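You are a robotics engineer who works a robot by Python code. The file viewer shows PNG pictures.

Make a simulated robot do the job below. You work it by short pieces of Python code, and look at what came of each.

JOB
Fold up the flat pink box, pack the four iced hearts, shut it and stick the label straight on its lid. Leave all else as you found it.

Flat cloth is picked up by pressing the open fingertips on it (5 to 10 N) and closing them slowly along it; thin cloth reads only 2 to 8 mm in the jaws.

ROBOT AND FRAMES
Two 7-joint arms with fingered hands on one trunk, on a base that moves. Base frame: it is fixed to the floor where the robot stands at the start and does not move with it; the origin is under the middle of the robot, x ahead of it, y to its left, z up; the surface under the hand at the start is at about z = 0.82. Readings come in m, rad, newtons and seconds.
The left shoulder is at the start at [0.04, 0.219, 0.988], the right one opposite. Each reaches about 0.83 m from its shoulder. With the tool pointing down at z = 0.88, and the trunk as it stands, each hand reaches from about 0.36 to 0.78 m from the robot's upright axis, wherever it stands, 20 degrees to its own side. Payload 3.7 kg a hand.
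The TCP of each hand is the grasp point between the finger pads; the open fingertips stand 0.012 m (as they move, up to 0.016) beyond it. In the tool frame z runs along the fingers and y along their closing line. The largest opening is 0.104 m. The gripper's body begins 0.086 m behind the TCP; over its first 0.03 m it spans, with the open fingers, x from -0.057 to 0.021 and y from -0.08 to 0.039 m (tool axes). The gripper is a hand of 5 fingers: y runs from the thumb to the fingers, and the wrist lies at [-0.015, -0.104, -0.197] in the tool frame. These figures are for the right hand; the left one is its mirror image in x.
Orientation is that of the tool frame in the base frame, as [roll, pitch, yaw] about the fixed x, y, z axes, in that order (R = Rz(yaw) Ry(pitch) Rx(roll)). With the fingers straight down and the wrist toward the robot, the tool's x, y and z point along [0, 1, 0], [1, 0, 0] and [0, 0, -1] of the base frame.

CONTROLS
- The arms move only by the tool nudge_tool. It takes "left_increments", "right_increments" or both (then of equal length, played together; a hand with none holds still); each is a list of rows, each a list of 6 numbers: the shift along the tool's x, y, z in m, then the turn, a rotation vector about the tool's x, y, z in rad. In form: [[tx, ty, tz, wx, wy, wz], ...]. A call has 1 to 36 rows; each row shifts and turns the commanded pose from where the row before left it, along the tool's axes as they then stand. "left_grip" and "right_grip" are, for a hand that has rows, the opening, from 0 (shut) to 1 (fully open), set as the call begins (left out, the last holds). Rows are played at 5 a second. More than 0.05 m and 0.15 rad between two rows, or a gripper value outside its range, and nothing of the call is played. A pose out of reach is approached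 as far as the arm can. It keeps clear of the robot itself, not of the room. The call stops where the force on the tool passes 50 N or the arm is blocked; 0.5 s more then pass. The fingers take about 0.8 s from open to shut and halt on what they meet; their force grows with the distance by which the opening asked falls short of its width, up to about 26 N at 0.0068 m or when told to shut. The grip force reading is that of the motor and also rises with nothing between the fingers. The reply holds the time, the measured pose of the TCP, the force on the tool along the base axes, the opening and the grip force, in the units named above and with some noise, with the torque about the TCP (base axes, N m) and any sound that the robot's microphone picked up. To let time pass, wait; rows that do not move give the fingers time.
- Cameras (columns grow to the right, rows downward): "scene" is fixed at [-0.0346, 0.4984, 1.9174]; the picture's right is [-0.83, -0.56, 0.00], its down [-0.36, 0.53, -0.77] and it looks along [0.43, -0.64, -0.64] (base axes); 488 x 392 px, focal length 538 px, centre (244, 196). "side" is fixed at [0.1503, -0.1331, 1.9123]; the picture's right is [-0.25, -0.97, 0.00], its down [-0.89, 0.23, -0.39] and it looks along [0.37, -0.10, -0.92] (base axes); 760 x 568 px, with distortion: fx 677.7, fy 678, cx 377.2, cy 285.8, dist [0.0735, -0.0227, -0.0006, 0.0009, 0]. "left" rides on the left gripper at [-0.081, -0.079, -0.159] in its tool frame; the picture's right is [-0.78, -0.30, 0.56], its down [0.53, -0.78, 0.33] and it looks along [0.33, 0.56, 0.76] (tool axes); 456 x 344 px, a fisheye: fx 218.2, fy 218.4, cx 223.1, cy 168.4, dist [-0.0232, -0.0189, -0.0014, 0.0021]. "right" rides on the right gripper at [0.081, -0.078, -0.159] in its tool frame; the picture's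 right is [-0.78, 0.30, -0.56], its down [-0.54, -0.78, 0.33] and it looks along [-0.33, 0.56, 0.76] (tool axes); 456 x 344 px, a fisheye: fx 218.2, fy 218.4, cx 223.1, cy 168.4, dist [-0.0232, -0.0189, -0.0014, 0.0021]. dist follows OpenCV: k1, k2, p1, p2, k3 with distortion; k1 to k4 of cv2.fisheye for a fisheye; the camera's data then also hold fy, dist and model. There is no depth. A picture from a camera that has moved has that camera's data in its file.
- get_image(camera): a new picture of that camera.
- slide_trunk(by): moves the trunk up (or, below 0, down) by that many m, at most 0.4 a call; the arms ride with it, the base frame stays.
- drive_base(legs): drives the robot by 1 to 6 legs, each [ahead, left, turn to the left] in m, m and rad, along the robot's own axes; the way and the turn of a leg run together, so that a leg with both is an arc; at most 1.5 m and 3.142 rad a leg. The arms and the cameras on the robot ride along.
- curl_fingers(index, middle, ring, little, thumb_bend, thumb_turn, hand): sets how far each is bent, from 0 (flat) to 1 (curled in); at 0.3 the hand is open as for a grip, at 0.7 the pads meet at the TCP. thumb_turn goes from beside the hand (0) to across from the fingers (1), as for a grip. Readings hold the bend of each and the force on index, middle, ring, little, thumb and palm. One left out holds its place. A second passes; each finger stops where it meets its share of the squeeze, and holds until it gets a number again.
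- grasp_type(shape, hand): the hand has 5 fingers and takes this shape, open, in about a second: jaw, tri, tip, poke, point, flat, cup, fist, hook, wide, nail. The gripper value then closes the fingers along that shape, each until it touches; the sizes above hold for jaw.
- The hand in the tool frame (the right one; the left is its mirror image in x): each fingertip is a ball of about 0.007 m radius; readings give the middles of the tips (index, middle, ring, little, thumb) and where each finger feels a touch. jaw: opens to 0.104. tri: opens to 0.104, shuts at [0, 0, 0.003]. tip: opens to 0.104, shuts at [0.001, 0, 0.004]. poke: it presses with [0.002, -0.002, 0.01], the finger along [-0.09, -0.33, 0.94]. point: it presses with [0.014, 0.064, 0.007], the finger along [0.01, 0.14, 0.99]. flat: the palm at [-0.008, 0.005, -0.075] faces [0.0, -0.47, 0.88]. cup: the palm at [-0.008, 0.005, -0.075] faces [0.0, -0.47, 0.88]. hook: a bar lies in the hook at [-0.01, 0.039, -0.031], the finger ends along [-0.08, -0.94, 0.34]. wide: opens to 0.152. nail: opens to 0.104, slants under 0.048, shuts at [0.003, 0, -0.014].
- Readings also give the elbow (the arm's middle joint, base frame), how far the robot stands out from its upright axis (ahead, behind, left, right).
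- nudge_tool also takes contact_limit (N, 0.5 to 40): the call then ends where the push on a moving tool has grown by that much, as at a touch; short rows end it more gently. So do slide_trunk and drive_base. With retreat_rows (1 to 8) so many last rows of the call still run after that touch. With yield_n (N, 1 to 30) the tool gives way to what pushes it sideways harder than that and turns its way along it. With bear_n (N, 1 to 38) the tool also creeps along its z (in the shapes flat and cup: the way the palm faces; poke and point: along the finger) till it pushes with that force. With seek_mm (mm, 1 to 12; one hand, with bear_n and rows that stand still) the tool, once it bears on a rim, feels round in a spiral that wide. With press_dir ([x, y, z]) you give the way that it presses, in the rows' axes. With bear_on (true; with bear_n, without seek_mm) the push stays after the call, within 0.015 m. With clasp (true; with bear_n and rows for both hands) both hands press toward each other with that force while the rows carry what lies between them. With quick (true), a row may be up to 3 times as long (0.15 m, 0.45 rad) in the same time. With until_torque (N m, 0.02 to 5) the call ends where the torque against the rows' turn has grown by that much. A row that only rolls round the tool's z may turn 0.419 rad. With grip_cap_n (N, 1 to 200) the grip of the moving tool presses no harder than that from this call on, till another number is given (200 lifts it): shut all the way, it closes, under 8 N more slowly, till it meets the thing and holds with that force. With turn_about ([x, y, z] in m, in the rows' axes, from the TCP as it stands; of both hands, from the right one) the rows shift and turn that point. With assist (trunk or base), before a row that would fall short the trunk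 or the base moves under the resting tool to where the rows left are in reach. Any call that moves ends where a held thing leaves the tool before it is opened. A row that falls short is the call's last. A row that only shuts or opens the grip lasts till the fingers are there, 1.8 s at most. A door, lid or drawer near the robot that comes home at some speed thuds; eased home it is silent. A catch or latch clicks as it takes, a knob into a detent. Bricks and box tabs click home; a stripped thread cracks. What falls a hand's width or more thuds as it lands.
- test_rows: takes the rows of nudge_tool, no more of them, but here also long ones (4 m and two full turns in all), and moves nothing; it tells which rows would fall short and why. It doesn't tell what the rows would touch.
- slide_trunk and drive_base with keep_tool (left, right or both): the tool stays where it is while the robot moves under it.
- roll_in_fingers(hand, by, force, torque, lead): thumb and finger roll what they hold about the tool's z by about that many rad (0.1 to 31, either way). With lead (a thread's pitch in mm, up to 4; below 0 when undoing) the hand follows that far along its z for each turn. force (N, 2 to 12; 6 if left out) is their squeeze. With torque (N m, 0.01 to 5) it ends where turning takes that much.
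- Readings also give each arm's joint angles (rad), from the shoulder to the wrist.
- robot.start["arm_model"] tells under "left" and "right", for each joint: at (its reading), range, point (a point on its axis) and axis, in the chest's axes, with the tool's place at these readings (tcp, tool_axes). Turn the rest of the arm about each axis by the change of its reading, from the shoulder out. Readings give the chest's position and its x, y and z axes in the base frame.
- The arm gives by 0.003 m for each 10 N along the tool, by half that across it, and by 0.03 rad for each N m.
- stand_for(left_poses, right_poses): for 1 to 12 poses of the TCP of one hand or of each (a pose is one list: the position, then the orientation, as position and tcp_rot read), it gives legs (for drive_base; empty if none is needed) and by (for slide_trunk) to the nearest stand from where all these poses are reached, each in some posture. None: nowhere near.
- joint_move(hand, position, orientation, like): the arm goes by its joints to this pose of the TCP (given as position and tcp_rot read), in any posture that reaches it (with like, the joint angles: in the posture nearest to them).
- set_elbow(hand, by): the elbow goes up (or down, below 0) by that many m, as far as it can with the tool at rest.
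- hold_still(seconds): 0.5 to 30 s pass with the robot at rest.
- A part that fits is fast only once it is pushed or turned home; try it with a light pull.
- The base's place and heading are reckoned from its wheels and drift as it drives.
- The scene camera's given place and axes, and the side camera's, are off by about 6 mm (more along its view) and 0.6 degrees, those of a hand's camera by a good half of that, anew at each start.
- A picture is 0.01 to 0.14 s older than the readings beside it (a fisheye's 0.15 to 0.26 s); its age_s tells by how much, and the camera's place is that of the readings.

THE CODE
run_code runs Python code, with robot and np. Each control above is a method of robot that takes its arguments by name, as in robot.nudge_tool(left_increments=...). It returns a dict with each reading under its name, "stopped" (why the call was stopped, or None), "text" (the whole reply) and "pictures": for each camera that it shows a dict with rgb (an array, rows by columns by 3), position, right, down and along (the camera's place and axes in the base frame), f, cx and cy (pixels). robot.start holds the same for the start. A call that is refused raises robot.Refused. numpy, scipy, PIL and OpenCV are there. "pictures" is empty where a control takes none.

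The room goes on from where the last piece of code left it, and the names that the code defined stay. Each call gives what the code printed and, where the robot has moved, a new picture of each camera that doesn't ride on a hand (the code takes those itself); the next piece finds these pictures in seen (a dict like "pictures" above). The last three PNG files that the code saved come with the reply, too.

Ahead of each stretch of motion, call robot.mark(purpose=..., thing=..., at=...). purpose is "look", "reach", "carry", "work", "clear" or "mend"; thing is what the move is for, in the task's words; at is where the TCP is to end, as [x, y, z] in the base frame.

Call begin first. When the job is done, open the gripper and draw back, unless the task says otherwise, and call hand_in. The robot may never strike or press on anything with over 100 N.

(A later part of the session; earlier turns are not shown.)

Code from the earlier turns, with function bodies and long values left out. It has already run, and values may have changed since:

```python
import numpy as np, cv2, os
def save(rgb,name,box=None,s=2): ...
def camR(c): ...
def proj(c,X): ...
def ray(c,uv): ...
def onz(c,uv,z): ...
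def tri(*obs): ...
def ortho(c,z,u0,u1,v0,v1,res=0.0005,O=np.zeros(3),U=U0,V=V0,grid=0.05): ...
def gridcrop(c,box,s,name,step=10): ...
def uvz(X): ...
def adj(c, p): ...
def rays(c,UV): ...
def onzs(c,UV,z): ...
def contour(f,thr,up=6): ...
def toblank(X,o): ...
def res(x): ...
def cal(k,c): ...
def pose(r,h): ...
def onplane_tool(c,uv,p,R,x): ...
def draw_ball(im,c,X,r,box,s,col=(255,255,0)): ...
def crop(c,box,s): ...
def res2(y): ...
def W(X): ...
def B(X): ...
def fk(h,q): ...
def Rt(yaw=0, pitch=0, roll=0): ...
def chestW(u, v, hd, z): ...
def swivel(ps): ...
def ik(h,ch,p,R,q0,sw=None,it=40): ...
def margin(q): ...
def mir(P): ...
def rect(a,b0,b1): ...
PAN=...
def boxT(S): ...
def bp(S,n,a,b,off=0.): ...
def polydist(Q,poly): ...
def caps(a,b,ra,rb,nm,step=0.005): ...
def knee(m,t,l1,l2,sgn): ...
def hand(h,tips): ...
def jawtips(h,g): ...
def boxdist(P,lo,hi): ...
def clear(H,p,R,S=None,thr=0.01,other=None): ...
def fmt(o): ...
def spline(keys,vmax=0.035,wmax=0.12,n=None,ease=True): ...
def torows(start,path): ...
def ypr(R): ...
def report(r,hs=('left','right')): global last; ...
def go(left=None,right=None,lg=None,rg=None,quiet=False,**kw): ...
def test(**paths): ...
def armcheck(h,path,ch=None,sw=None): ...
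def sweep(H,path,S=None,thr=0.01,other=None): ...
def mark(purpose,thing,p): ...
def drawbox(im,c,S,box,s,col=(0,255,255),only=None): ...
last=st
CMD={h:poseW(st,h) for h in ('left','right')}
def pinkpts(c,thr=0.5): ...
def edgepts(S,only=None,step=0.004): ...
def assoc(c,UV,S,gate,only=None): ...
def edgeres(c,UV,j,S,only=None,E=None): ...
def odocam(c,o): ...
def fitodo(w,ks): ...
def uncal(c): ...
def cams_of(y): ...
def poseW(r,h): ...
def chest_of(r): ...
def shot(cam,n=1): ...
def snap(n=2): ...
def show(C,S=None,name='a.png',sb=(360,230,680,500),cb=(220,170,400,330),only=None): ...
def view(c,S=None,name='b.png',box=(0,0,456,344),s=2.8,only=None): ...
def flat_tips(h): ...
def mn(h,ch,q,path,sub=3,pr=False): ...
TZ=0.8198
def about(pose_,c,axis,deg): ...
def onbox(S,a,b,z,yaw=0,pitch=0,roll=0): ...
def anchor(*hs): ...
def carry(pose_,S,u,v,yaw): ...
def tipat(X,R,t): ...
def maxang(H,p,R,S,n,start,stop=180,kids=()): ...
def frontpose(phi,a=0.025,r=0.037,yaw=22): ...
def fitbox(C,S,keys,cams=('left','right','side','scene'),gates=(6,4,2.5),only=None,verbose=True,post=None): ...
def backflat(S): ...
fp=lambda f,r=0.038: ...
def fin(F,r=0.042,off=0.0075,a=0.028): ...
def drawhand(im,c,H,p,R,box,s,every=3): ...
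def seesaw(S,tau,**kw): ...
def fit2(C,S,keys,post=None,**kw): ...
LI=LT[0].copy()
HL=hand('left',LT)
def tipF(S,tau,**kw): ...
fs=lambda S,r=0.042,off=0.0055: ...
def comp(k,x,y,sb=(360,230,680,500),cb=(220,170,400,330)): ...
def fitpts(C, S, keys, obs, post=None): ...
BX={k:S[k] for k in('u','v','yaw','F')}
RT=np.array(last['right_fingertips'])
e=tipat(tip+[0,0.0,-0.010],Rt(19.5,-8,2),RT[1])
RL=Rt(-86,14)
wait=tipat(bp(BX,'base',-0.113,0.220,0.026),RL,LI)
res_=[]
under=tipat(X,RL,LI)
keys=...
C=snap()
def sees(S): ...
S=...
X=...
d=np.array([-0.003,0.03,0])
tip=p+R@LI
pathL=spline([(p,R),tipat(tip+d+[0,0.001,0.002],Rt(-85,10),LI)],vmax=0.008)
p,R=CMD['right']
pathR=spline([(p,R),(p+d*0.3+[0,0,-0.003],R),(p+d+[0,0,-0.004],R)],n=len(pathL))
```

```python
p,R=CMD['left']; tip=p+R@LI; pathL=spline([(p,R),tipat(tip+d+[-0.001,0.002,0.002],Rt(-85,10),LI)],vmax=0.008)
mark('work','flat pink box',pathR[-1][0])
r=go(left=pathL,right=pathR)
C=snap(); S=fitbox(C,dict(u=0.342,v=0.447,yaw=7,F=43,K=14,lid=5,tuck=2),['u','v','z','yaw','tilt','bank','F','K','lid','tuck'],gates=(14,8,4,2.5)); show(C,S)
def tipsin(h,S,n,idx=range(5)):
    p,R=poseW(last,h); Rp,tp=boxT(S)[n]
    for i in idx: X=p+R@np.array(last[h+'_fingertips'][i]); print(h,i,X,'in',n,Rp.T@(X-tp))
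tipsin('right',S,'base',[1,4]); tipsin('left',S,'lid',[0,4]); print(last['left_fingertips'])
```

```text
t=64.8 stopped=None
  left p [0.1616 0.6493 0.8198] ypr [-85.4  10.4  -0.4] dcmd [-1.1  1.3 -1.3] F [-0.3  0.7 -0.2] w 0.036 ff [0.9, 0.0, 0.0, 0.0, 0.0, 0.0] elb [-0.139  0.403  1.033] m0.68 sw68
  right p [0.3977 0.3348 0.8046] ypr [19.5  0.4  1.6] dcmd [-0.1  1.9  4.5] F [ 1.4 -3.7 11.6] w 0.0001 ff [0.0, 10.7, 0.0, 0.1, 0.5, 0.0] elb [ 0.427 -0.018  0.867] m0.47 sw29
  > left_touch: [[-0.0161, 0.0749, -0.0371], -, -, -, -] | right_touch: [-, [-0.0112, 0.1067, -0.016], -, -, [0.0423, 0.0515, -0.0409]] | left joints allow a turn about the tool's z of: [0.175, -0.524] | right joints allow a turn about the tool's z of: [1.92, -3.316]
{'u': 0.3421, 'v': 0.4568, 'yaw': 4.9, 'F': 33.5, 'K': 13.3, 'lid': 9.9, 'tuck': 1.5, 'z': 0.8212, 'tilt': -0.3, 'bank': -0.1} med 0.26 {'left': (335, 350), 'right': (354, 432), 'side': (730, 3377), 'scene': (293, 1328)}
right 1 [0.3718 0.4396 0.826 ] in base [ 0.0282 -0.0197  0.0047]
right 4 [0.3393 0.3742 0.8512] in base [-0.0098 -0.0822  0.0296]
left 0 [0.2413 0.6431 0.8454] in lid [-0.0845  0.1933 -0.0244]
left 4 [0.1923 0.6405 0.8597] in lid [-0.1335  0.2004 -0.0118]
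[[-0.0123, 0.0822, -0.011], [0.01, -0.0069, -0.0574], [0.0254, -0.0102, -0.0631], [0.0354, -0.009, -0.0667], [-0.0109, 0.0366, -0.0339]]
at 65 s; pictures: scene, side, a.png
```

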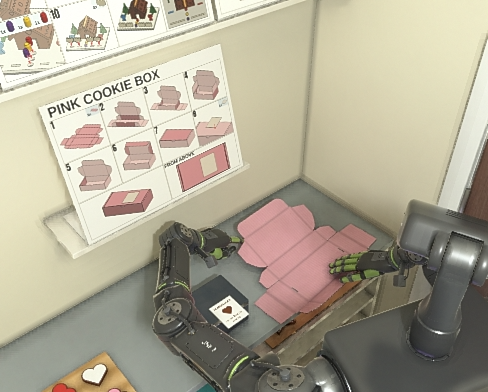

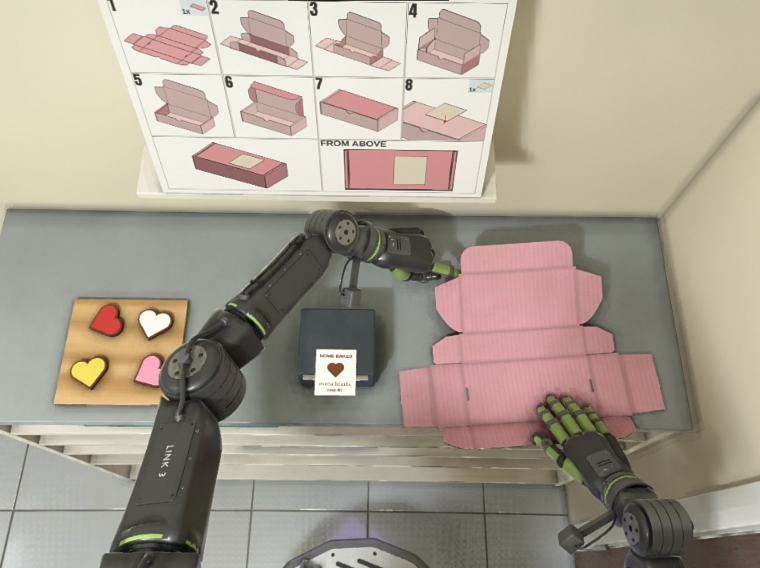

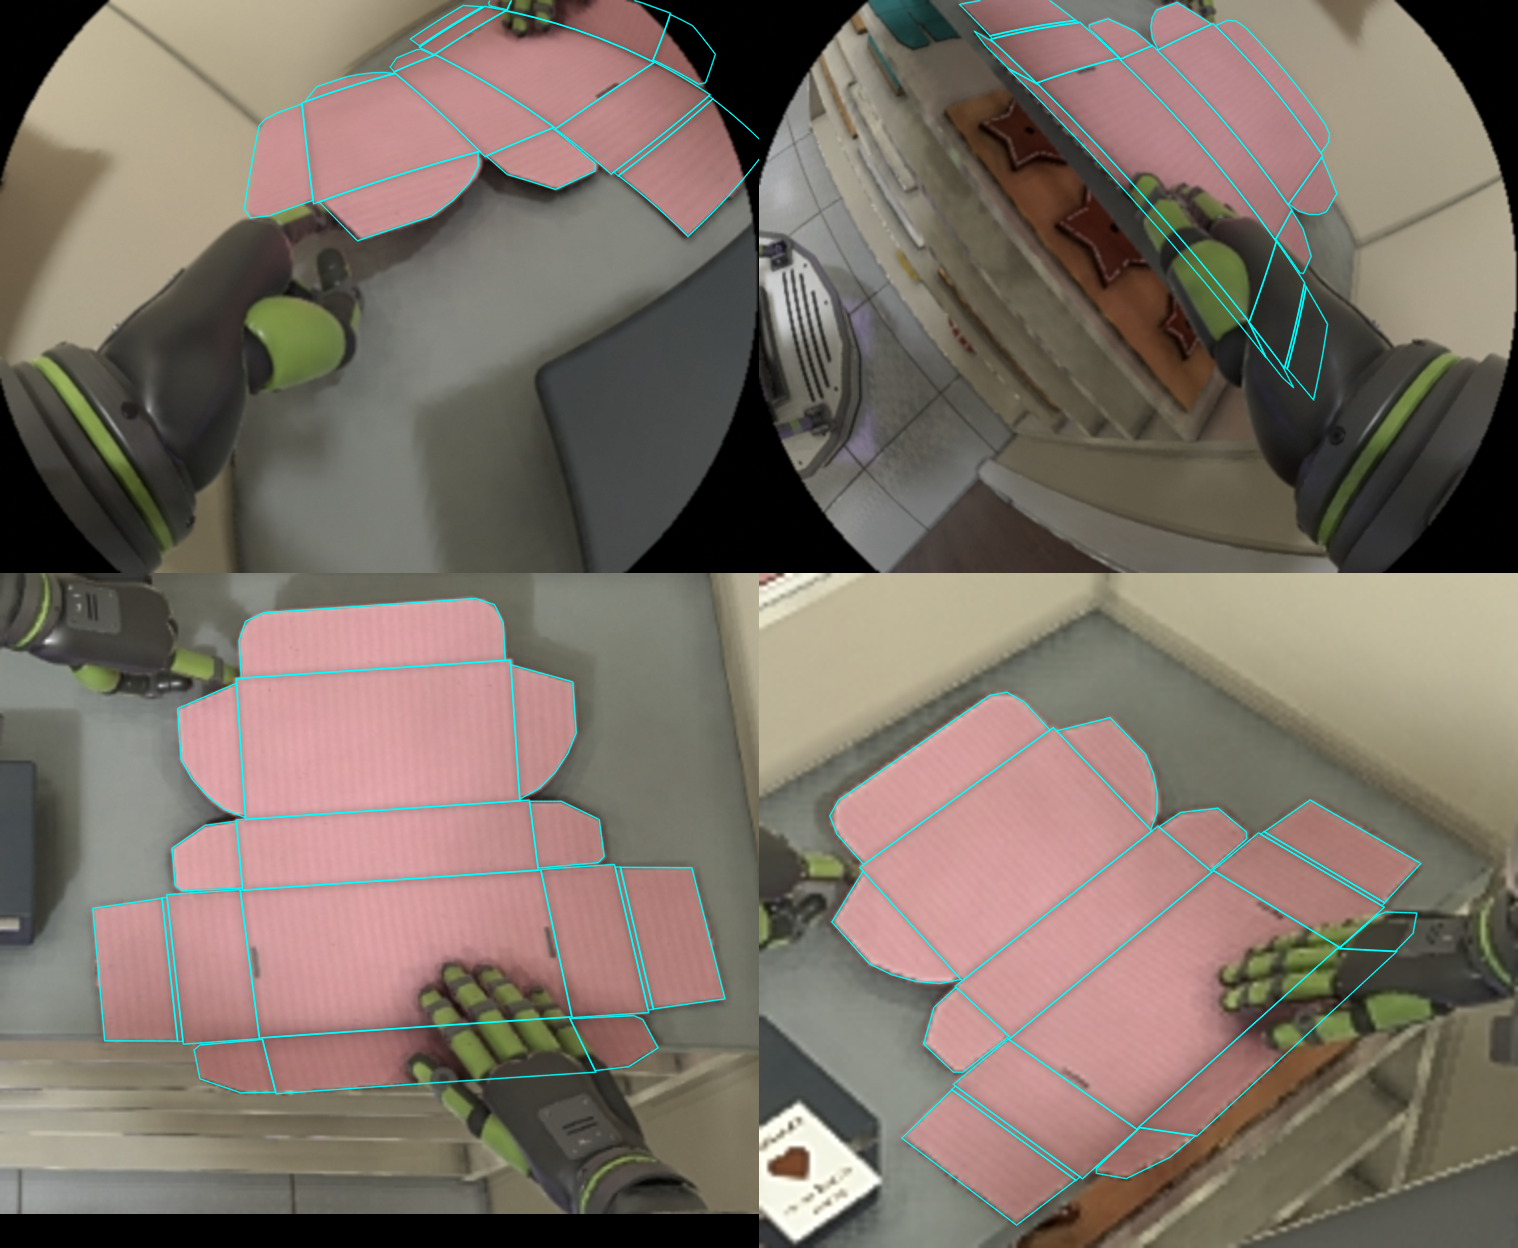

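```python
BX={k:S[k] for k in('u','v','yaw','F')}; anchor('left','right')
LT=np.array(last['left_fingertips']); LT[0]=[-0.0095,0.0845,-0.012]; LI=LT[0].copy(); HL=hand('left',LT)
HR=hand('right',last['right_fingertips']); PR=poseW(last,'right')
def kp(K,lid,b,yaw,pitch,off=0.0065,a=-0.068):
    S=dict(BX,K=K,lid=lid); n='lid' if b>0.1008 else 'K'
    return tipat(bp(S,n,a,b,-off),Rt(yaw,pitch),LI),S
KS=[(22,10,0.200,-84,16,0.016),(40,10,0.202,-82,20,0.013),(60,10,0.204,-83,20,0.010),(80,10,0.205,-87,18),(98,10,0.204,-94,14),(110,7,0.172,-98,8),(119,4,0.138,-98,2),(126,3,0.120,-97,-3)]
keys=[CMD['left']]+[kp(*k)[0] for k in KS]
pathL=spline(keys,vmax=0.022)
for k in KS:
    q,S_=kp(*k); print(k[:3],fmt(clear(HL,*q,S_,0.012,(HR,*PR))),'| R:',fmt({k:v for k,v in clear(HR,*PR,S_,0.04).items() if k[0] in('lid','tuck','K','wR')}))
sweep(HL,pathL,None,0.03,(HR,*PR)); armcheck('left',pathL); test(left=pathL)
```

```text
(22, 10, 0.2) lid/index:-2 lid/index1:0 tuck/index:-8 tuck/index1:-4 wL/index:2 wL/index1:3 wL/thumb:7 | R: 
(40, 10, 0.202) lid/index:2 lid/index1:5 tuck/index:-6 tuck/index1:-3 wL/index:6 wL/index1:8 wL/thumb:7 | R: 
(60, 10, 0.204) lid/index:3 lid/index1:11 tuck/index:-5 tuck/index1:-2 wL/index:11 wL/thumb:10 | R: 
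(80, 10, 0.205) lid/index:0 tuck/index:-2 tuck/index1:0 | R: 
(98, 10, 0.204) lid/index:-0 tuck/index:-1 tuck/index1:8 | R: 
(110, 7, 0.172) lid/index:-1 wL/index:11 | R: 
(119, 4, 0.138) lid/index:-1 | R: 
(126, 3, 0.12) lid/index:-1 | R: 
clear(15 rows): counter/middle:24@0 counter/middle1:24@0 counter/ring:28@0 counter/ring1:28@0 ledge/wrist:9@5
left ik err 0.000 margin 0.70 elbow u max -0.138 [ 1.16  0.47 -1.18  1.5   1.44 -1.19 -0.46]
test: every row is in reach
left fingertips at the last pose, as now bent (base frame): [[0.383, -0.377, 0.878], [0.434, -0.305, 0.929], [0.449, -0.308, 0.935], [0.459, -0.312, 0.939], [0.399, -0.337, 0.903]]
at 65 s; pictures: scene, side
```

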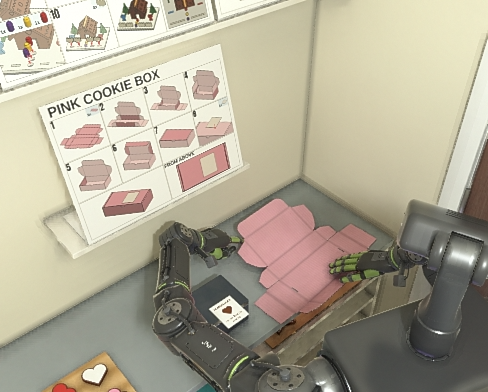

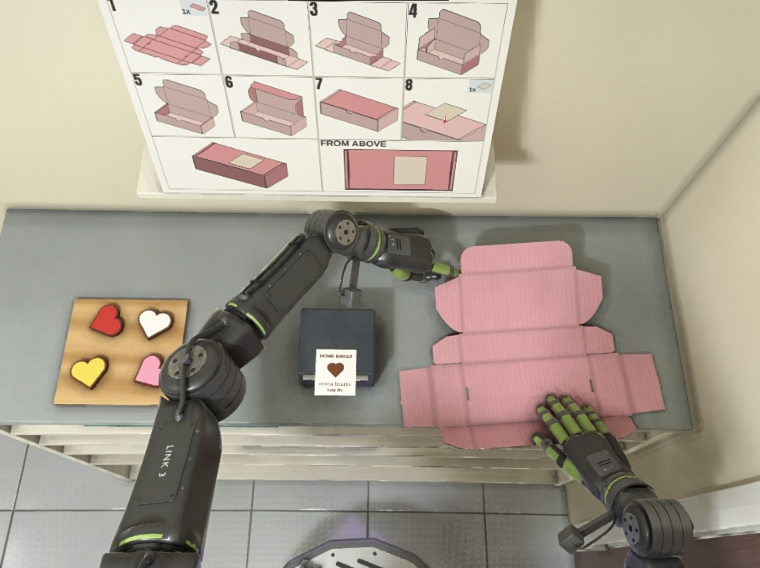

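```python
KS=[(22,10,0.200,-83,19,0.015),(40,10,0.203,-81,25,0.012),(60,10,0.205,-81,25,0.009),(80,10,0.205,-85,22),(98,10,0.204,-93,15)]
pathL=spline([CMD['left']]+[kp(*k)[0] for k in KS],vmax=0.02); sweep(HL,pathL,None,0.03,(HR,*PR))
mark('work','back wall of the pink box',pathL[-1][0])
r=go(left=pathL)
C=snap(); S=fitbox(C,dict(BX,K=98,lid=10),['u','v','yaw','F','K','lid','tuck'],gates=(14,8,4,2.5)); show(C,S)
tipsin('left',S,'lid',[0,4])
```

```text
clear(13 rows): counter/middle:22@0 counter/middle1:22@0 counter/ring:26@0 counter/ring1:26@0 ledge/wrist:29@5
t=67.9 stopped=None
  left p [0.1943 0.4809 0.9361] ypr [-92.7  14.6  -0.1] dcmd [-0.5 -2.6  0. ] F [-0.3  1.1 -0.2] w 0.0357 ff [0.7, 0.0, 0.0, 0.0, 0.0, 0.0] elb [-0.233  0.4    1.069] m0.83 sw76
  right p [0.3981 0.3369 0.806 ] ypr [18.9  0.5  1.6] dcmd [0.6 1.5 4.9] F [ 1.1  2.  10. ] w 0.0001 ff [0.1, 10.5, 0.0, 0.0, 0.3, 0.0] elb [ 0.424 -0.018  0.869] m0.47 sw29
  > left_touch: [[-0.0169, 0.0829, -0.0088], -, -, -, -] | right_touch: [-, [-0.0102, 0.1072, -0.0155], -, -, -] | left joints allow a turn about the tool's z of: [2.618, -3.142]
{'u': 0.344, 'v': 0.4588, 'yaw': 3.2, 'F': 35.9, 'K': 99.7, 'lid': 7.3, 'tuck': -2.3} med 0.45 {'left': (455, 522), 'right': (366, 550), 'side': (524, 3157), 'scene': (191, 1326)}
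left 0 [0.2708 0.4659 0.9676] in lid [-0.0727  0.2043  0.0018]
left 4 [0.2206 0.4687 0.9781] in lid [-0.1227  0.2127 -0.0066]
at 68 s; pictures: scene, side, a.png
```

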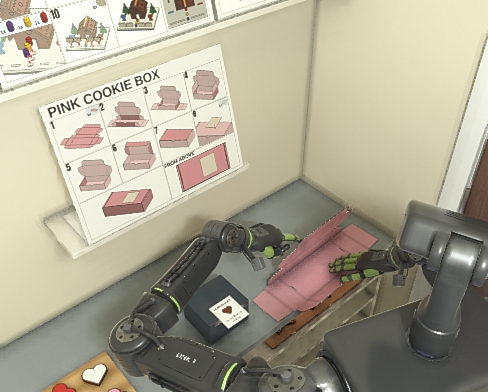

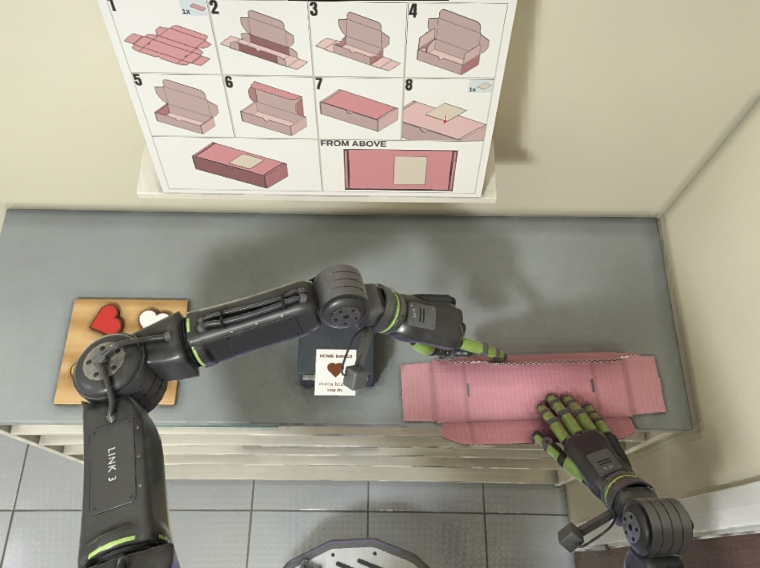

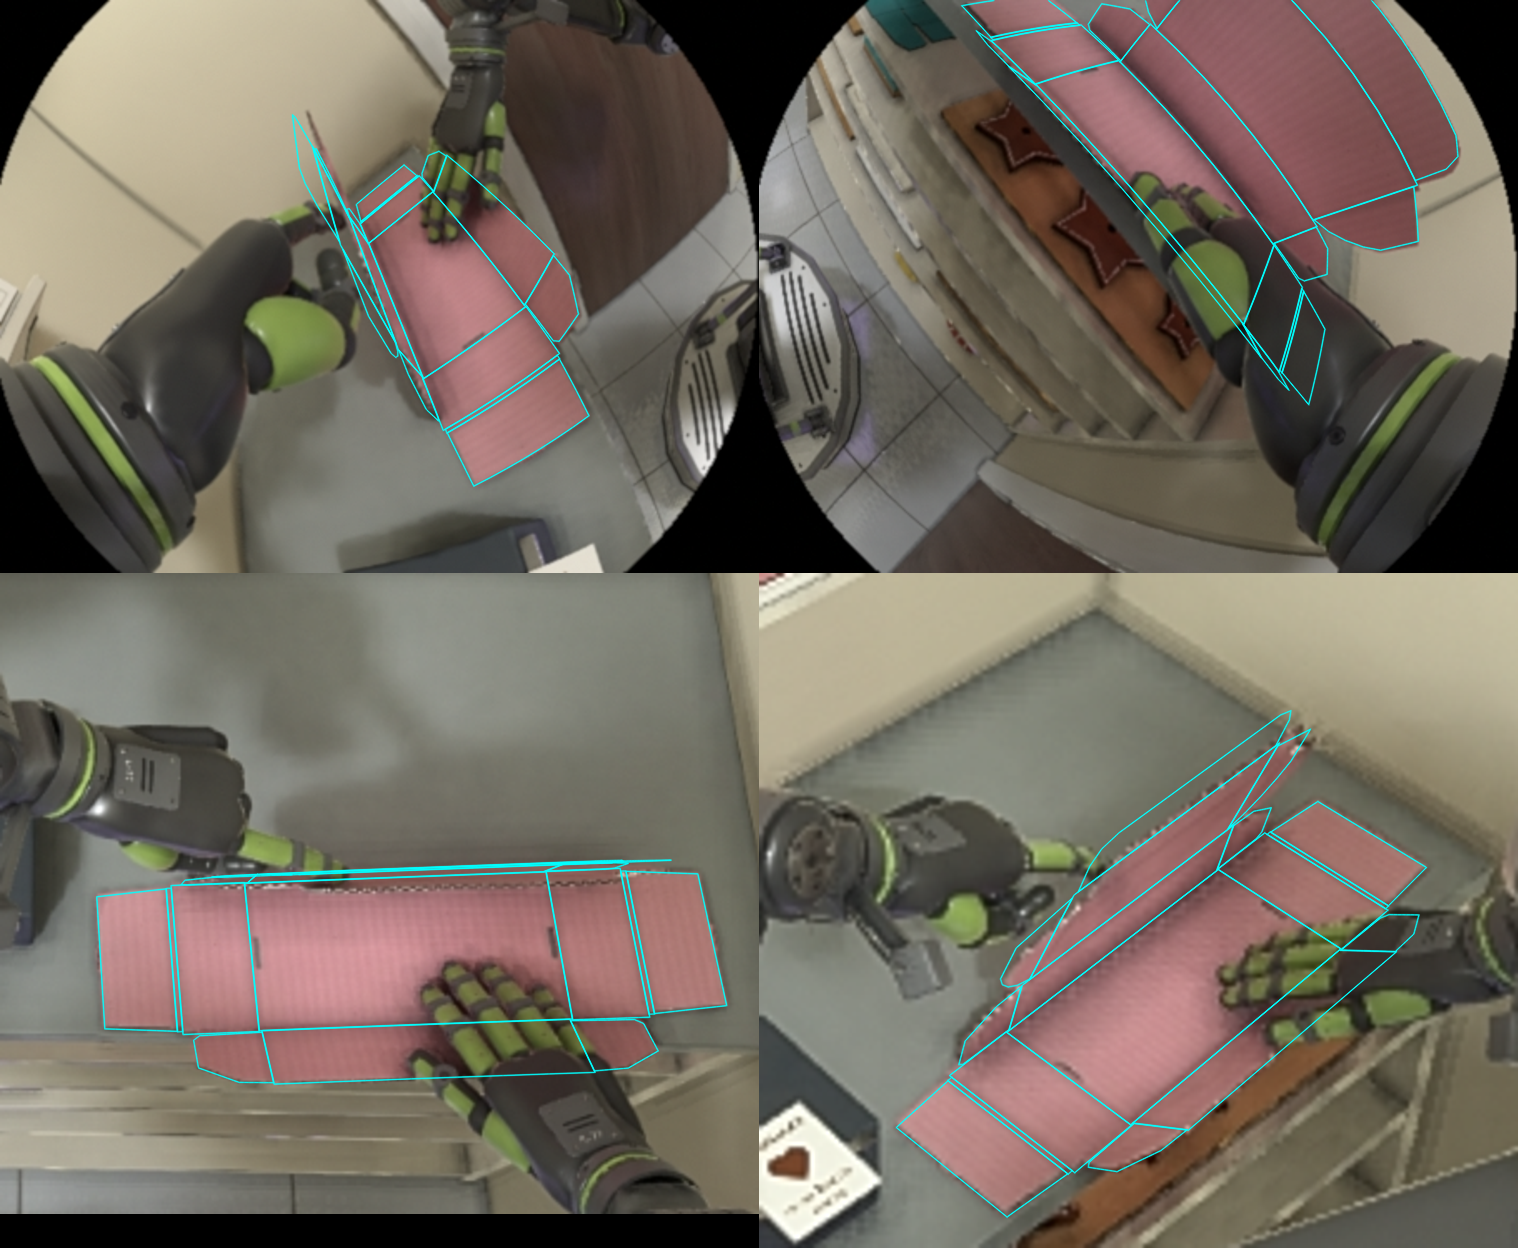

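```python
for k0,l0 in ((96,16),(90,25),(102,8)):
    S2=fitbox(C,dict(S,K=k0,lid=l0,tuck=0),['u','v','yaw','K','lid'],gates=(4,2.5))
BX={k:S[k] for k in('u','v','yaw','F')}
KS=[(110,9,0.174,-98,8),(119,5,0.140,-98,2),(127,3,0.122,-97,-3)]
pathL=spline([CMD['left']]+[kp(*k)[0] for k in KS],vmax=0.018)
r=go(left=pathL)
C=snap(); S=fitbox(C,dict(BX,K=126,lid=5),['u','v','yaw','F','K','lid'],gates=(14,8,4,2.5)); show(C,S)
tipsin('left',S,'lid',[0,4])
```

```text
{'u': 0.3441, 'v': 0.4588, 'yaw': 3.2, 'F': 35.9, 'K': 99.6, 'lid': 11.7, 'tuck': 0.0} med 0.39 {'left': (464, 522), 'right': (377, 550), 'side': (539, 3157), 'scene': (224, 1326)}
{'u': 0.3441, 'v': 0.4589, 'yaw': 3.2, 'F': 35.9, 'K': 99.5, 'lid': 11.9, 'tuck': 0.0} med 0.38 {'left': (458, 522), 'right': (346, 550), 'side': (534, 3157), 'scene': (217, 1326)}
{'u': 0.3441, 'v': 0.4588, 'yaw': 3.2, 'F': 35.9, 'K': 99.6, 'lid': 11.6, 'tuck': 0.0} med 0.38 {'left': (463, 522), 'right': (373, 550), 'side': (532, 3157), 'scene': (224, 1326)}
t=69.2 stopped=None
  left p [0.1917 0.4872 0.872 ] ypr [-96.7  -3.    0.1] dcmd [-0.4 -0.8 -0.8] F [-0.1  0.5  2.4] w 0.0366 ff [1.3, 0.1, 0.0, 0.0, 0.0, 0.0] elb [-0.181  0.416  1.077] m0.92 sw80
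  right p [0.398  0.3371 0.8061] ypr [19.1  0.6  1.5] dcmd [0.4 1.7 5. ] F [ 0.   3.1 10.6] w 0.0001 ff [0.0, 10.3, 0.0, 0.0, 0.7, 0.0] elb [ 0.427 -0.015  0.865] m0.47 sw29
  > left_touch: [[-0.0164, 0.0875, -0.0093], -, -, -, -] | right_touch: [-, [-0.0107, 0.1063, -0.0152], -, -, [0.0427, 0.0527, -0.0392]] | left joints allow a turn about the tool's z of: [1.571, -3.665]
{'u': 0.3422, 'v': 0.4594, 'yaw': 3.1, 'F': 35.3, 'K': 121.9, 'lid': 13.6} med 0.43 {'left': (449, 569), 'right': (164, 271), 'side': (489, 3112), 'scene': (187, 1286)}
left 0 [0.2745 0.465  0.8796] in lid [-0.0673  0.1244 -0.0009]
left 4 [0.2285 0.4719 0.9039] in lid [-0.1128  0.1348 -0.0248]
at 69 s; pictures: scene, side, a.png
```

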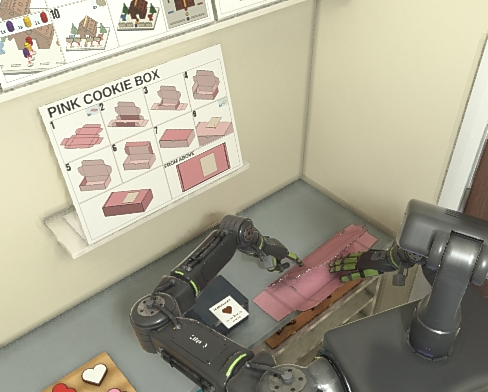

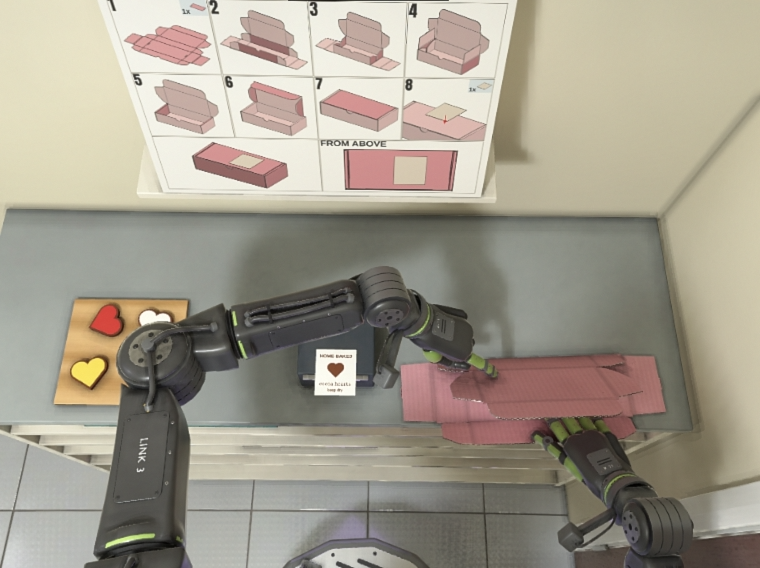

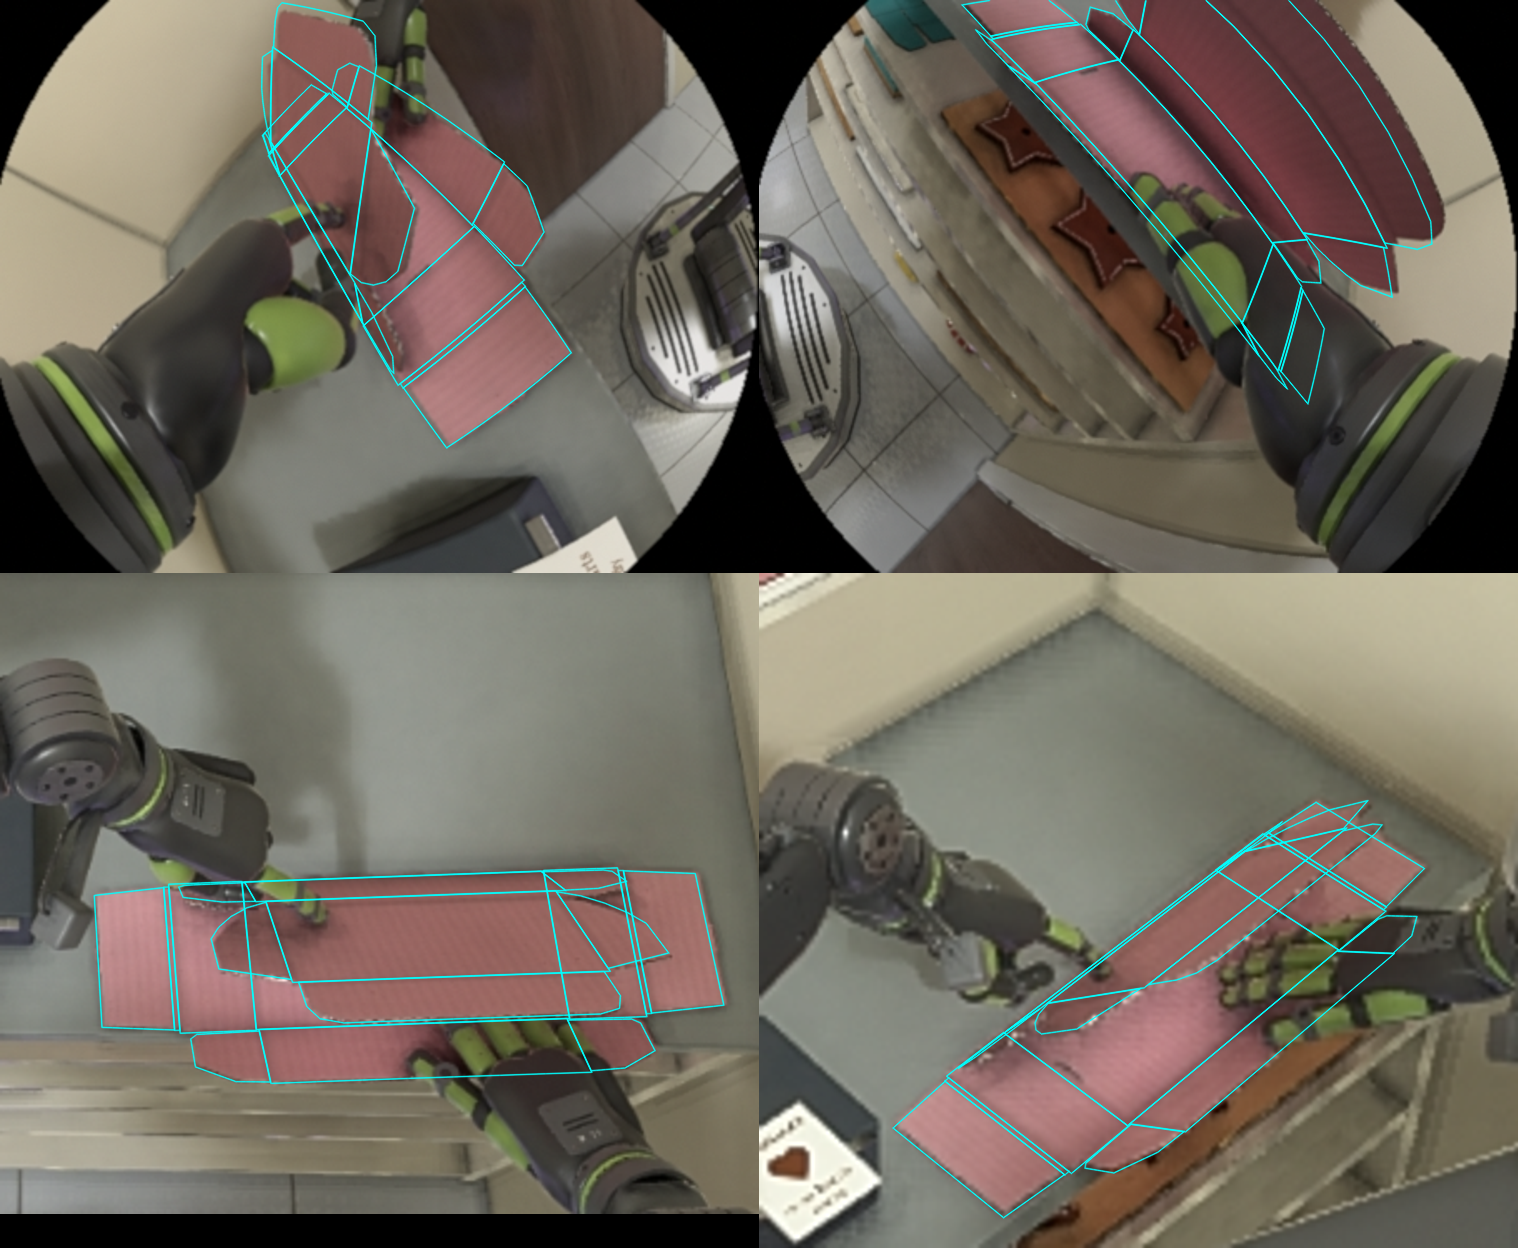

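```python
S=fitbox(C,dict(S,K=131,lid=3),['u','v','yaw','K','lid'],gates=(3,2))
BX={k:S[k] for k in('u','v','yaw')}; BX['F']=45; anchor('right')
RT=np.array([[0.0113,0.0922,-0.021],[-0.009,0.1033,-0.0162],[-0.0325,0.0951,-0.0199],[-0.0545,0.0725,-0.0316],[0.0406,0.0574,-0.0472]]); HR=hand('right',RT)
p,R=CMD['right']; Rr=Rt(22,-3)
keys=[(p,R),(p+[0,0,0.022],Rt(19.5,-2)),tipat(bp(BX,'base',0.028,-0.055,0.040),Rr,RT[1]),tipat(bp(BX,'base',0.028,-0.10,0.052),Rr,RT[1]),tipat(bp(BX,'base',0.028,-0.158,0.04),Rt(24,0),RT[1])]
pathR=spline(keys,vmax=0.03); sweep(HR,pathR[1:],dict(BX,K=S['K'],lid=S['lid']),0.02); armcheck('right',pathR); test(right=pathR)
```

```text
{'u': 0.3422, 'v': 0.4594, 'yaw': 3.1, 'F': 35.3, 'K': 130.1, 'lid': 2.9} med 0.35 {'left': (327, 569), 'right': (85, 271), 'side': (426, 3112), 'scene': (181, 1286)}
clear(6 rows): F/index:7@1 F/index1:14@0 F/little:19@1 F/middle:8@2 F/ring:12@2
right ik err 0.000 margin 0.15 elbow u max 0.443 [-0.15  0.44  0.38  2.37  1.02 -1.73 -0.49]
test: every row is in reach
right fingertips at the last pose, as now bent (base frame): [[0.188, -0.424, 0.867], [0.201, -0.444, 0.861], [0.196, -0.467, 0.865], [0.176, -0.492, 0.875], [0.144, -0.401, 0.889]]
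at 69 s; pictures: scene, side
```

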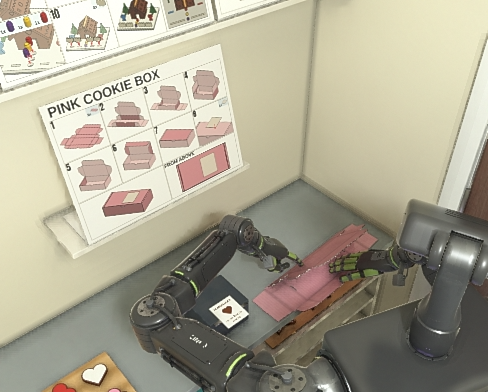

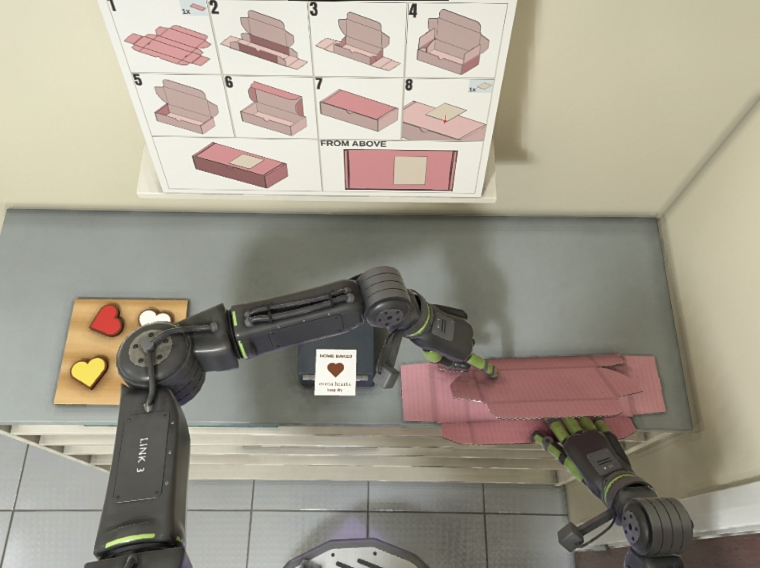

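```python
mark('clear','base of the pink box',pathR[-1][0])
r=go(right=pathR,quiet=True)
KS=[(145,3,0.121,-96,-6),(162,2,0.120,-95,-9),(172,-6,0.120,-95,-11,0.005),(178,-12,0.120,-95,-11,0.001)]
pathL=spline([CMD['left']]+[kp(*k)[0] for k in KS],vmax=0.014)
sweep(HL,pathL,None,0.02)
mark('work','back wall of the pink box',pathL[-1][0])
r=go(left=pathL)
C=snap(); S=fitbox(C,dict(BX,K=176,lid=-10,F=35),['u','v','yaw','F','K','lid'],gates=(10,6,4,2.5)); show(C,S)
tipsin('left',S,'lid',[0,4])
```

```text
t=71.6 stopped=None
  right p [0.4137 0.2007 0.8407] ypr [23.9 -0.7 -0.2] dcmd [ 1.2 -4.4 -3.7] F [-0.3  0.   0.2] w 0.0001 ff [0.0, 0.1, 0.0, 0.0, 0.0, 0.0] elb [ 0.426 -0.124  0.882] m0.14 sw37
  > right joints allow a turn about the tool's z of: [0.349, -3.665]
clear(5 rows): counter/index:1@4
t=73.6 stopped=None
  left p [0.1907 0.457  0.8305] ypr [-95.  -11.4  -0.1] dcmd [-0.4  0.5 -1.7] F [-0.5 -0.3 -0.6] w 0.0365 ff [0.0, 0.0, 0.0, 0.1, 0.1, 0.0] elb [-0.162  0.415  1.069] m0.86 sw83
  right p [0.4138 0.2008 0.8405] ypr [23.9 -0.7 -0.2] dcmd [ 1.3 -4.4 -3.9] F [0.2 0.5 0.4] w 0.0001 ff [0.0, 0.1, 0.0, 0.0, 0.1, 0.1] elb [ 0.426 -0.124  0.882] m0.14 sw37
  > left joints allow a turn about the tool's z of: [1.571, -3.491]
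{'u': 0.3414, 'v': 0.4558, 'yaw': 4.5, 'F': 33.0, 'K': 165.0, 'lid': 5.6} med 0.76 {'left': (139, 711), 'right': (72, 499), 'side': (67, 3286), 'scene': (41, 1493)}
left 0 [0.2731 0.4381 0.8258] in lid [-0.0695  0.1156  0.0101]
left 4 [0.2322 0.4424 0.8565] in lid [-0.11    0.1131 -0.0215]
at 74 s; pictures: scene, side, a.png
```

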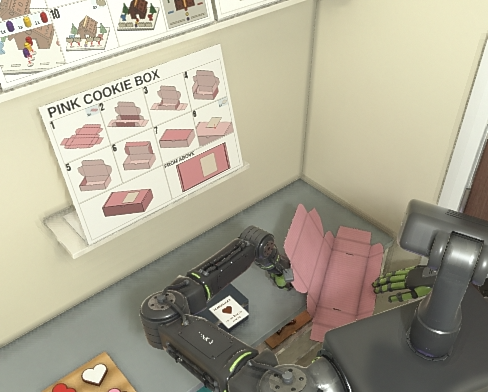

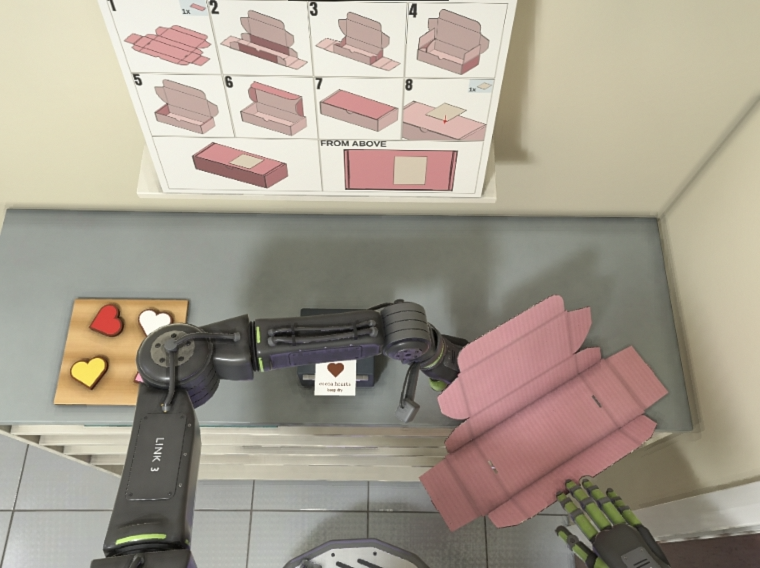

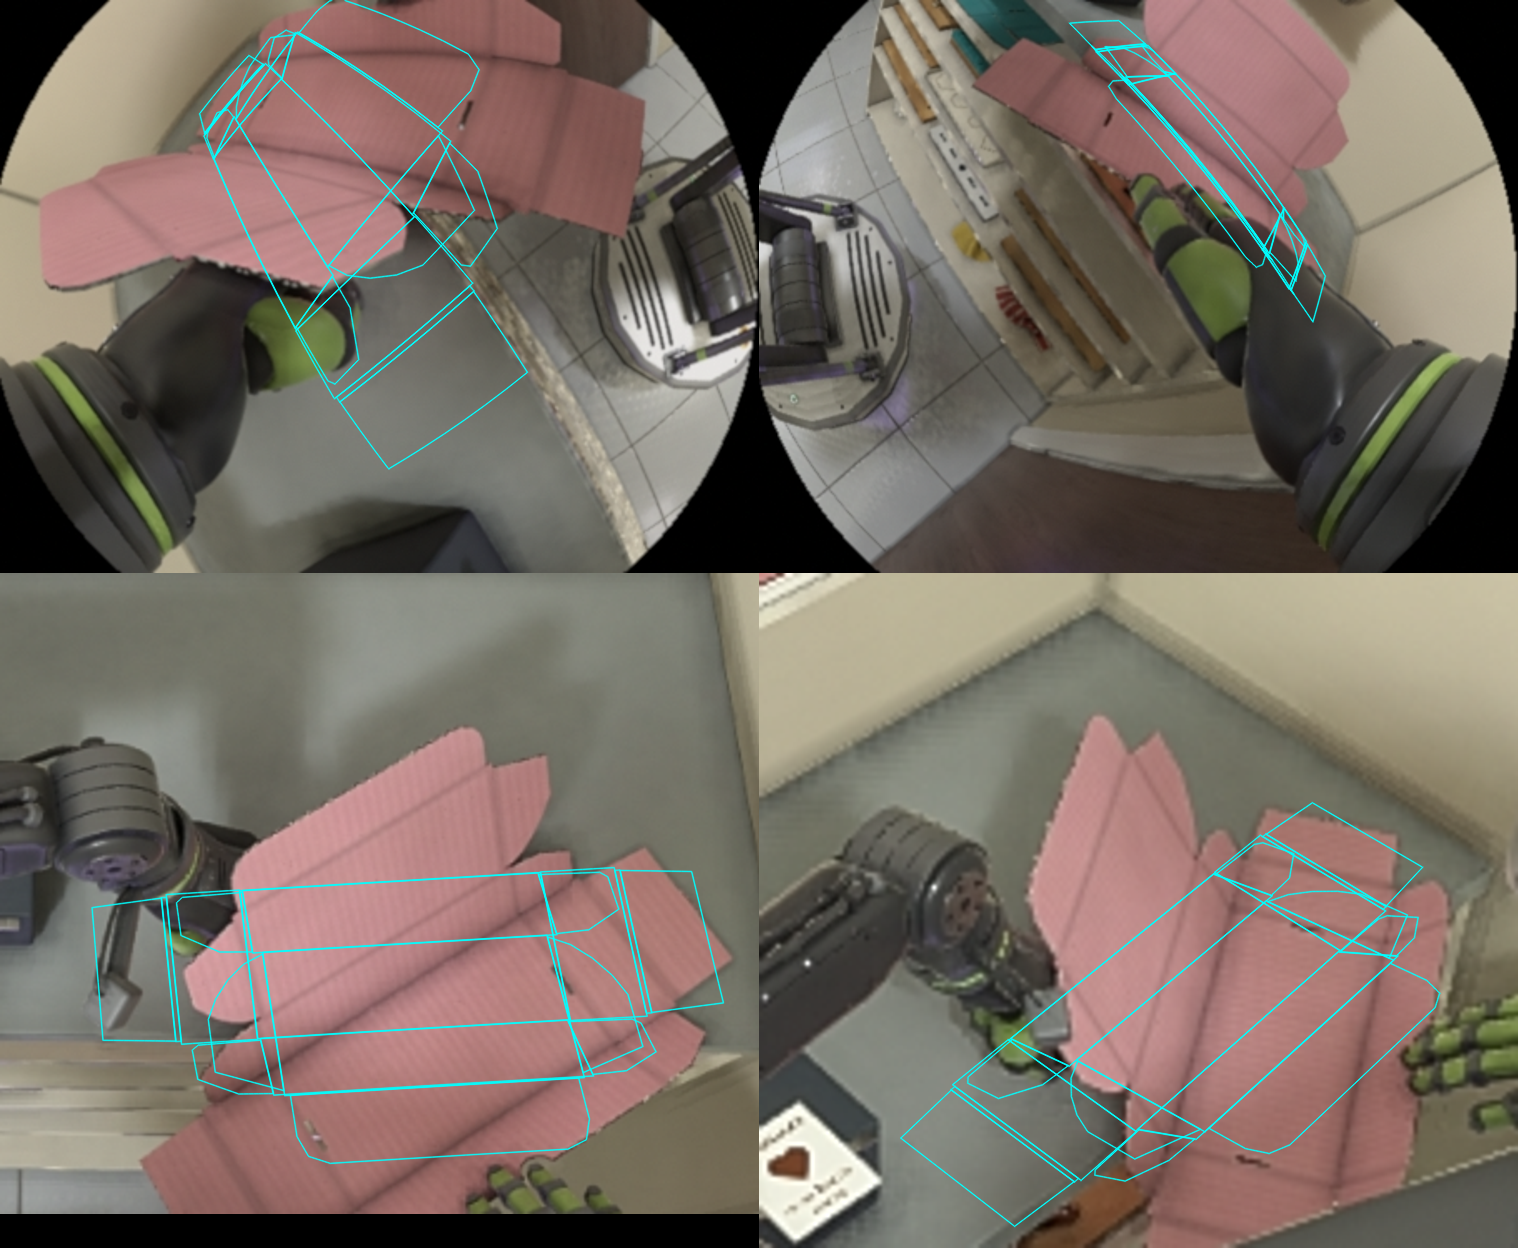

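```python
C=snap(3)
SB=(380,270,700,550); CB=(250,180,420,360)
S=fitpts(C,dict(u=0.36,v=0.4,yaw=32,F=45,K=60,lid=3),['u','v','yaw','K','F'],[('side',316,1135,'base',-0.1015,0),('side',562,980,'base',0.1015,0),('scene',1252,1160,'base',-0.1015,0),('scene',1306,928,'base',0.1015,0),('side',546,755,'wR',0.1397,0.182),('scene',1157,731,'wR',0.1397,0.182),('side',705,1033,'eFR',0.1506,-0.084)])
S=fitbox(C,S,['u','v','z','yaw','tilt','bank','F','K','lid'],gates=(8,4,2.5)); show(C,S,sb=SB,cb=CB)
def com(S):
    T=boxT(S); m=0; c=0
    for n,(R,t) in T.items():
        P=np.array(PAN[n][3]); x,y=P.T; cr=x*np.roll(y,-1)-np.roll(x,-1)*y; A=cr.sum()/2; g=np.array([((x+np.roll(x,-1))*cr).sum(),((y+np.roll(y,-1))*cr).sum(),0])/(6*A)
        m+=abs(A); c=c+abs(A)*(R@g+t)
    return c/m
print('com',com(S))
HL=hand('left',last['left_fingertips']); HR=hand('right',last['right_fingertips'])
print('L',fmt(clear(HL,*poseW(last,'left'),S,0.015))); print('R',fmt(clear(HR,*poseW(last,'right'),S,0.02)))
tipsin('right',S,'F'); tipsin('right',S,'base',[1]); tipsin('left',S,'K',[0,4])
```

```text
pts res [-0.1  0.2  0.  -0.2  0.   0.8 -0.   0.3  0.3 -0.4 -0.1 -0.2  0.2 -0. ]
{'u': 0.3615, 'v': 0.3858, 'yaw': 31.4, 'F': 44.2, 'K': 58.2, 'lid': -0.9, 'z': 0.8206, 'tilt': 1.1, 'bank': -0.0} med 0.26 {'left': (487, 698), 'right': (375, 469), 'side': (658, 3278), 'scene': (269, 1449)}
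com [0.3431 0.4159 0.8582]
L K/index:14 K/index1:14 counter/index:-1 lid/index:12 lid/index1:11 lid/palm:4 tuck/flange:9 tuck/palm:7 wL/palm:4
R F/index:2 F/middle:1 F/ring:4
right 0 [0.3646 0.2847 0.8638] in F [-0.05   -0.1083  0.0074]
right 1 [0.3804 0.302  0.8599] in F [-0.0275 -0.1009  0.009 ]
right 2 [0.4051 0.3029 0.8638] in F [-0.006  -0.1124  0.0035]
right 3 [0.4334 0.2891 0.8728] in F [ 0.011  -0.1378 -0.0079]
right 4 [0.3545 0.2369 0.8869] in F [-0.0835 -0.15   -0.    ]
right 1 [0.3804 0.302  0.8599] in base [-0.0275 -0.0806  0.0409]
left 0 [0.2731 0.4381 0.8258] in K [-0.0482  0.0751 -0.0316]
left 4 [0.2322 0.4424 0.8565] in K [-0.0809  0.1143 -0.0374]
at 74 s; pictures: a.png
```

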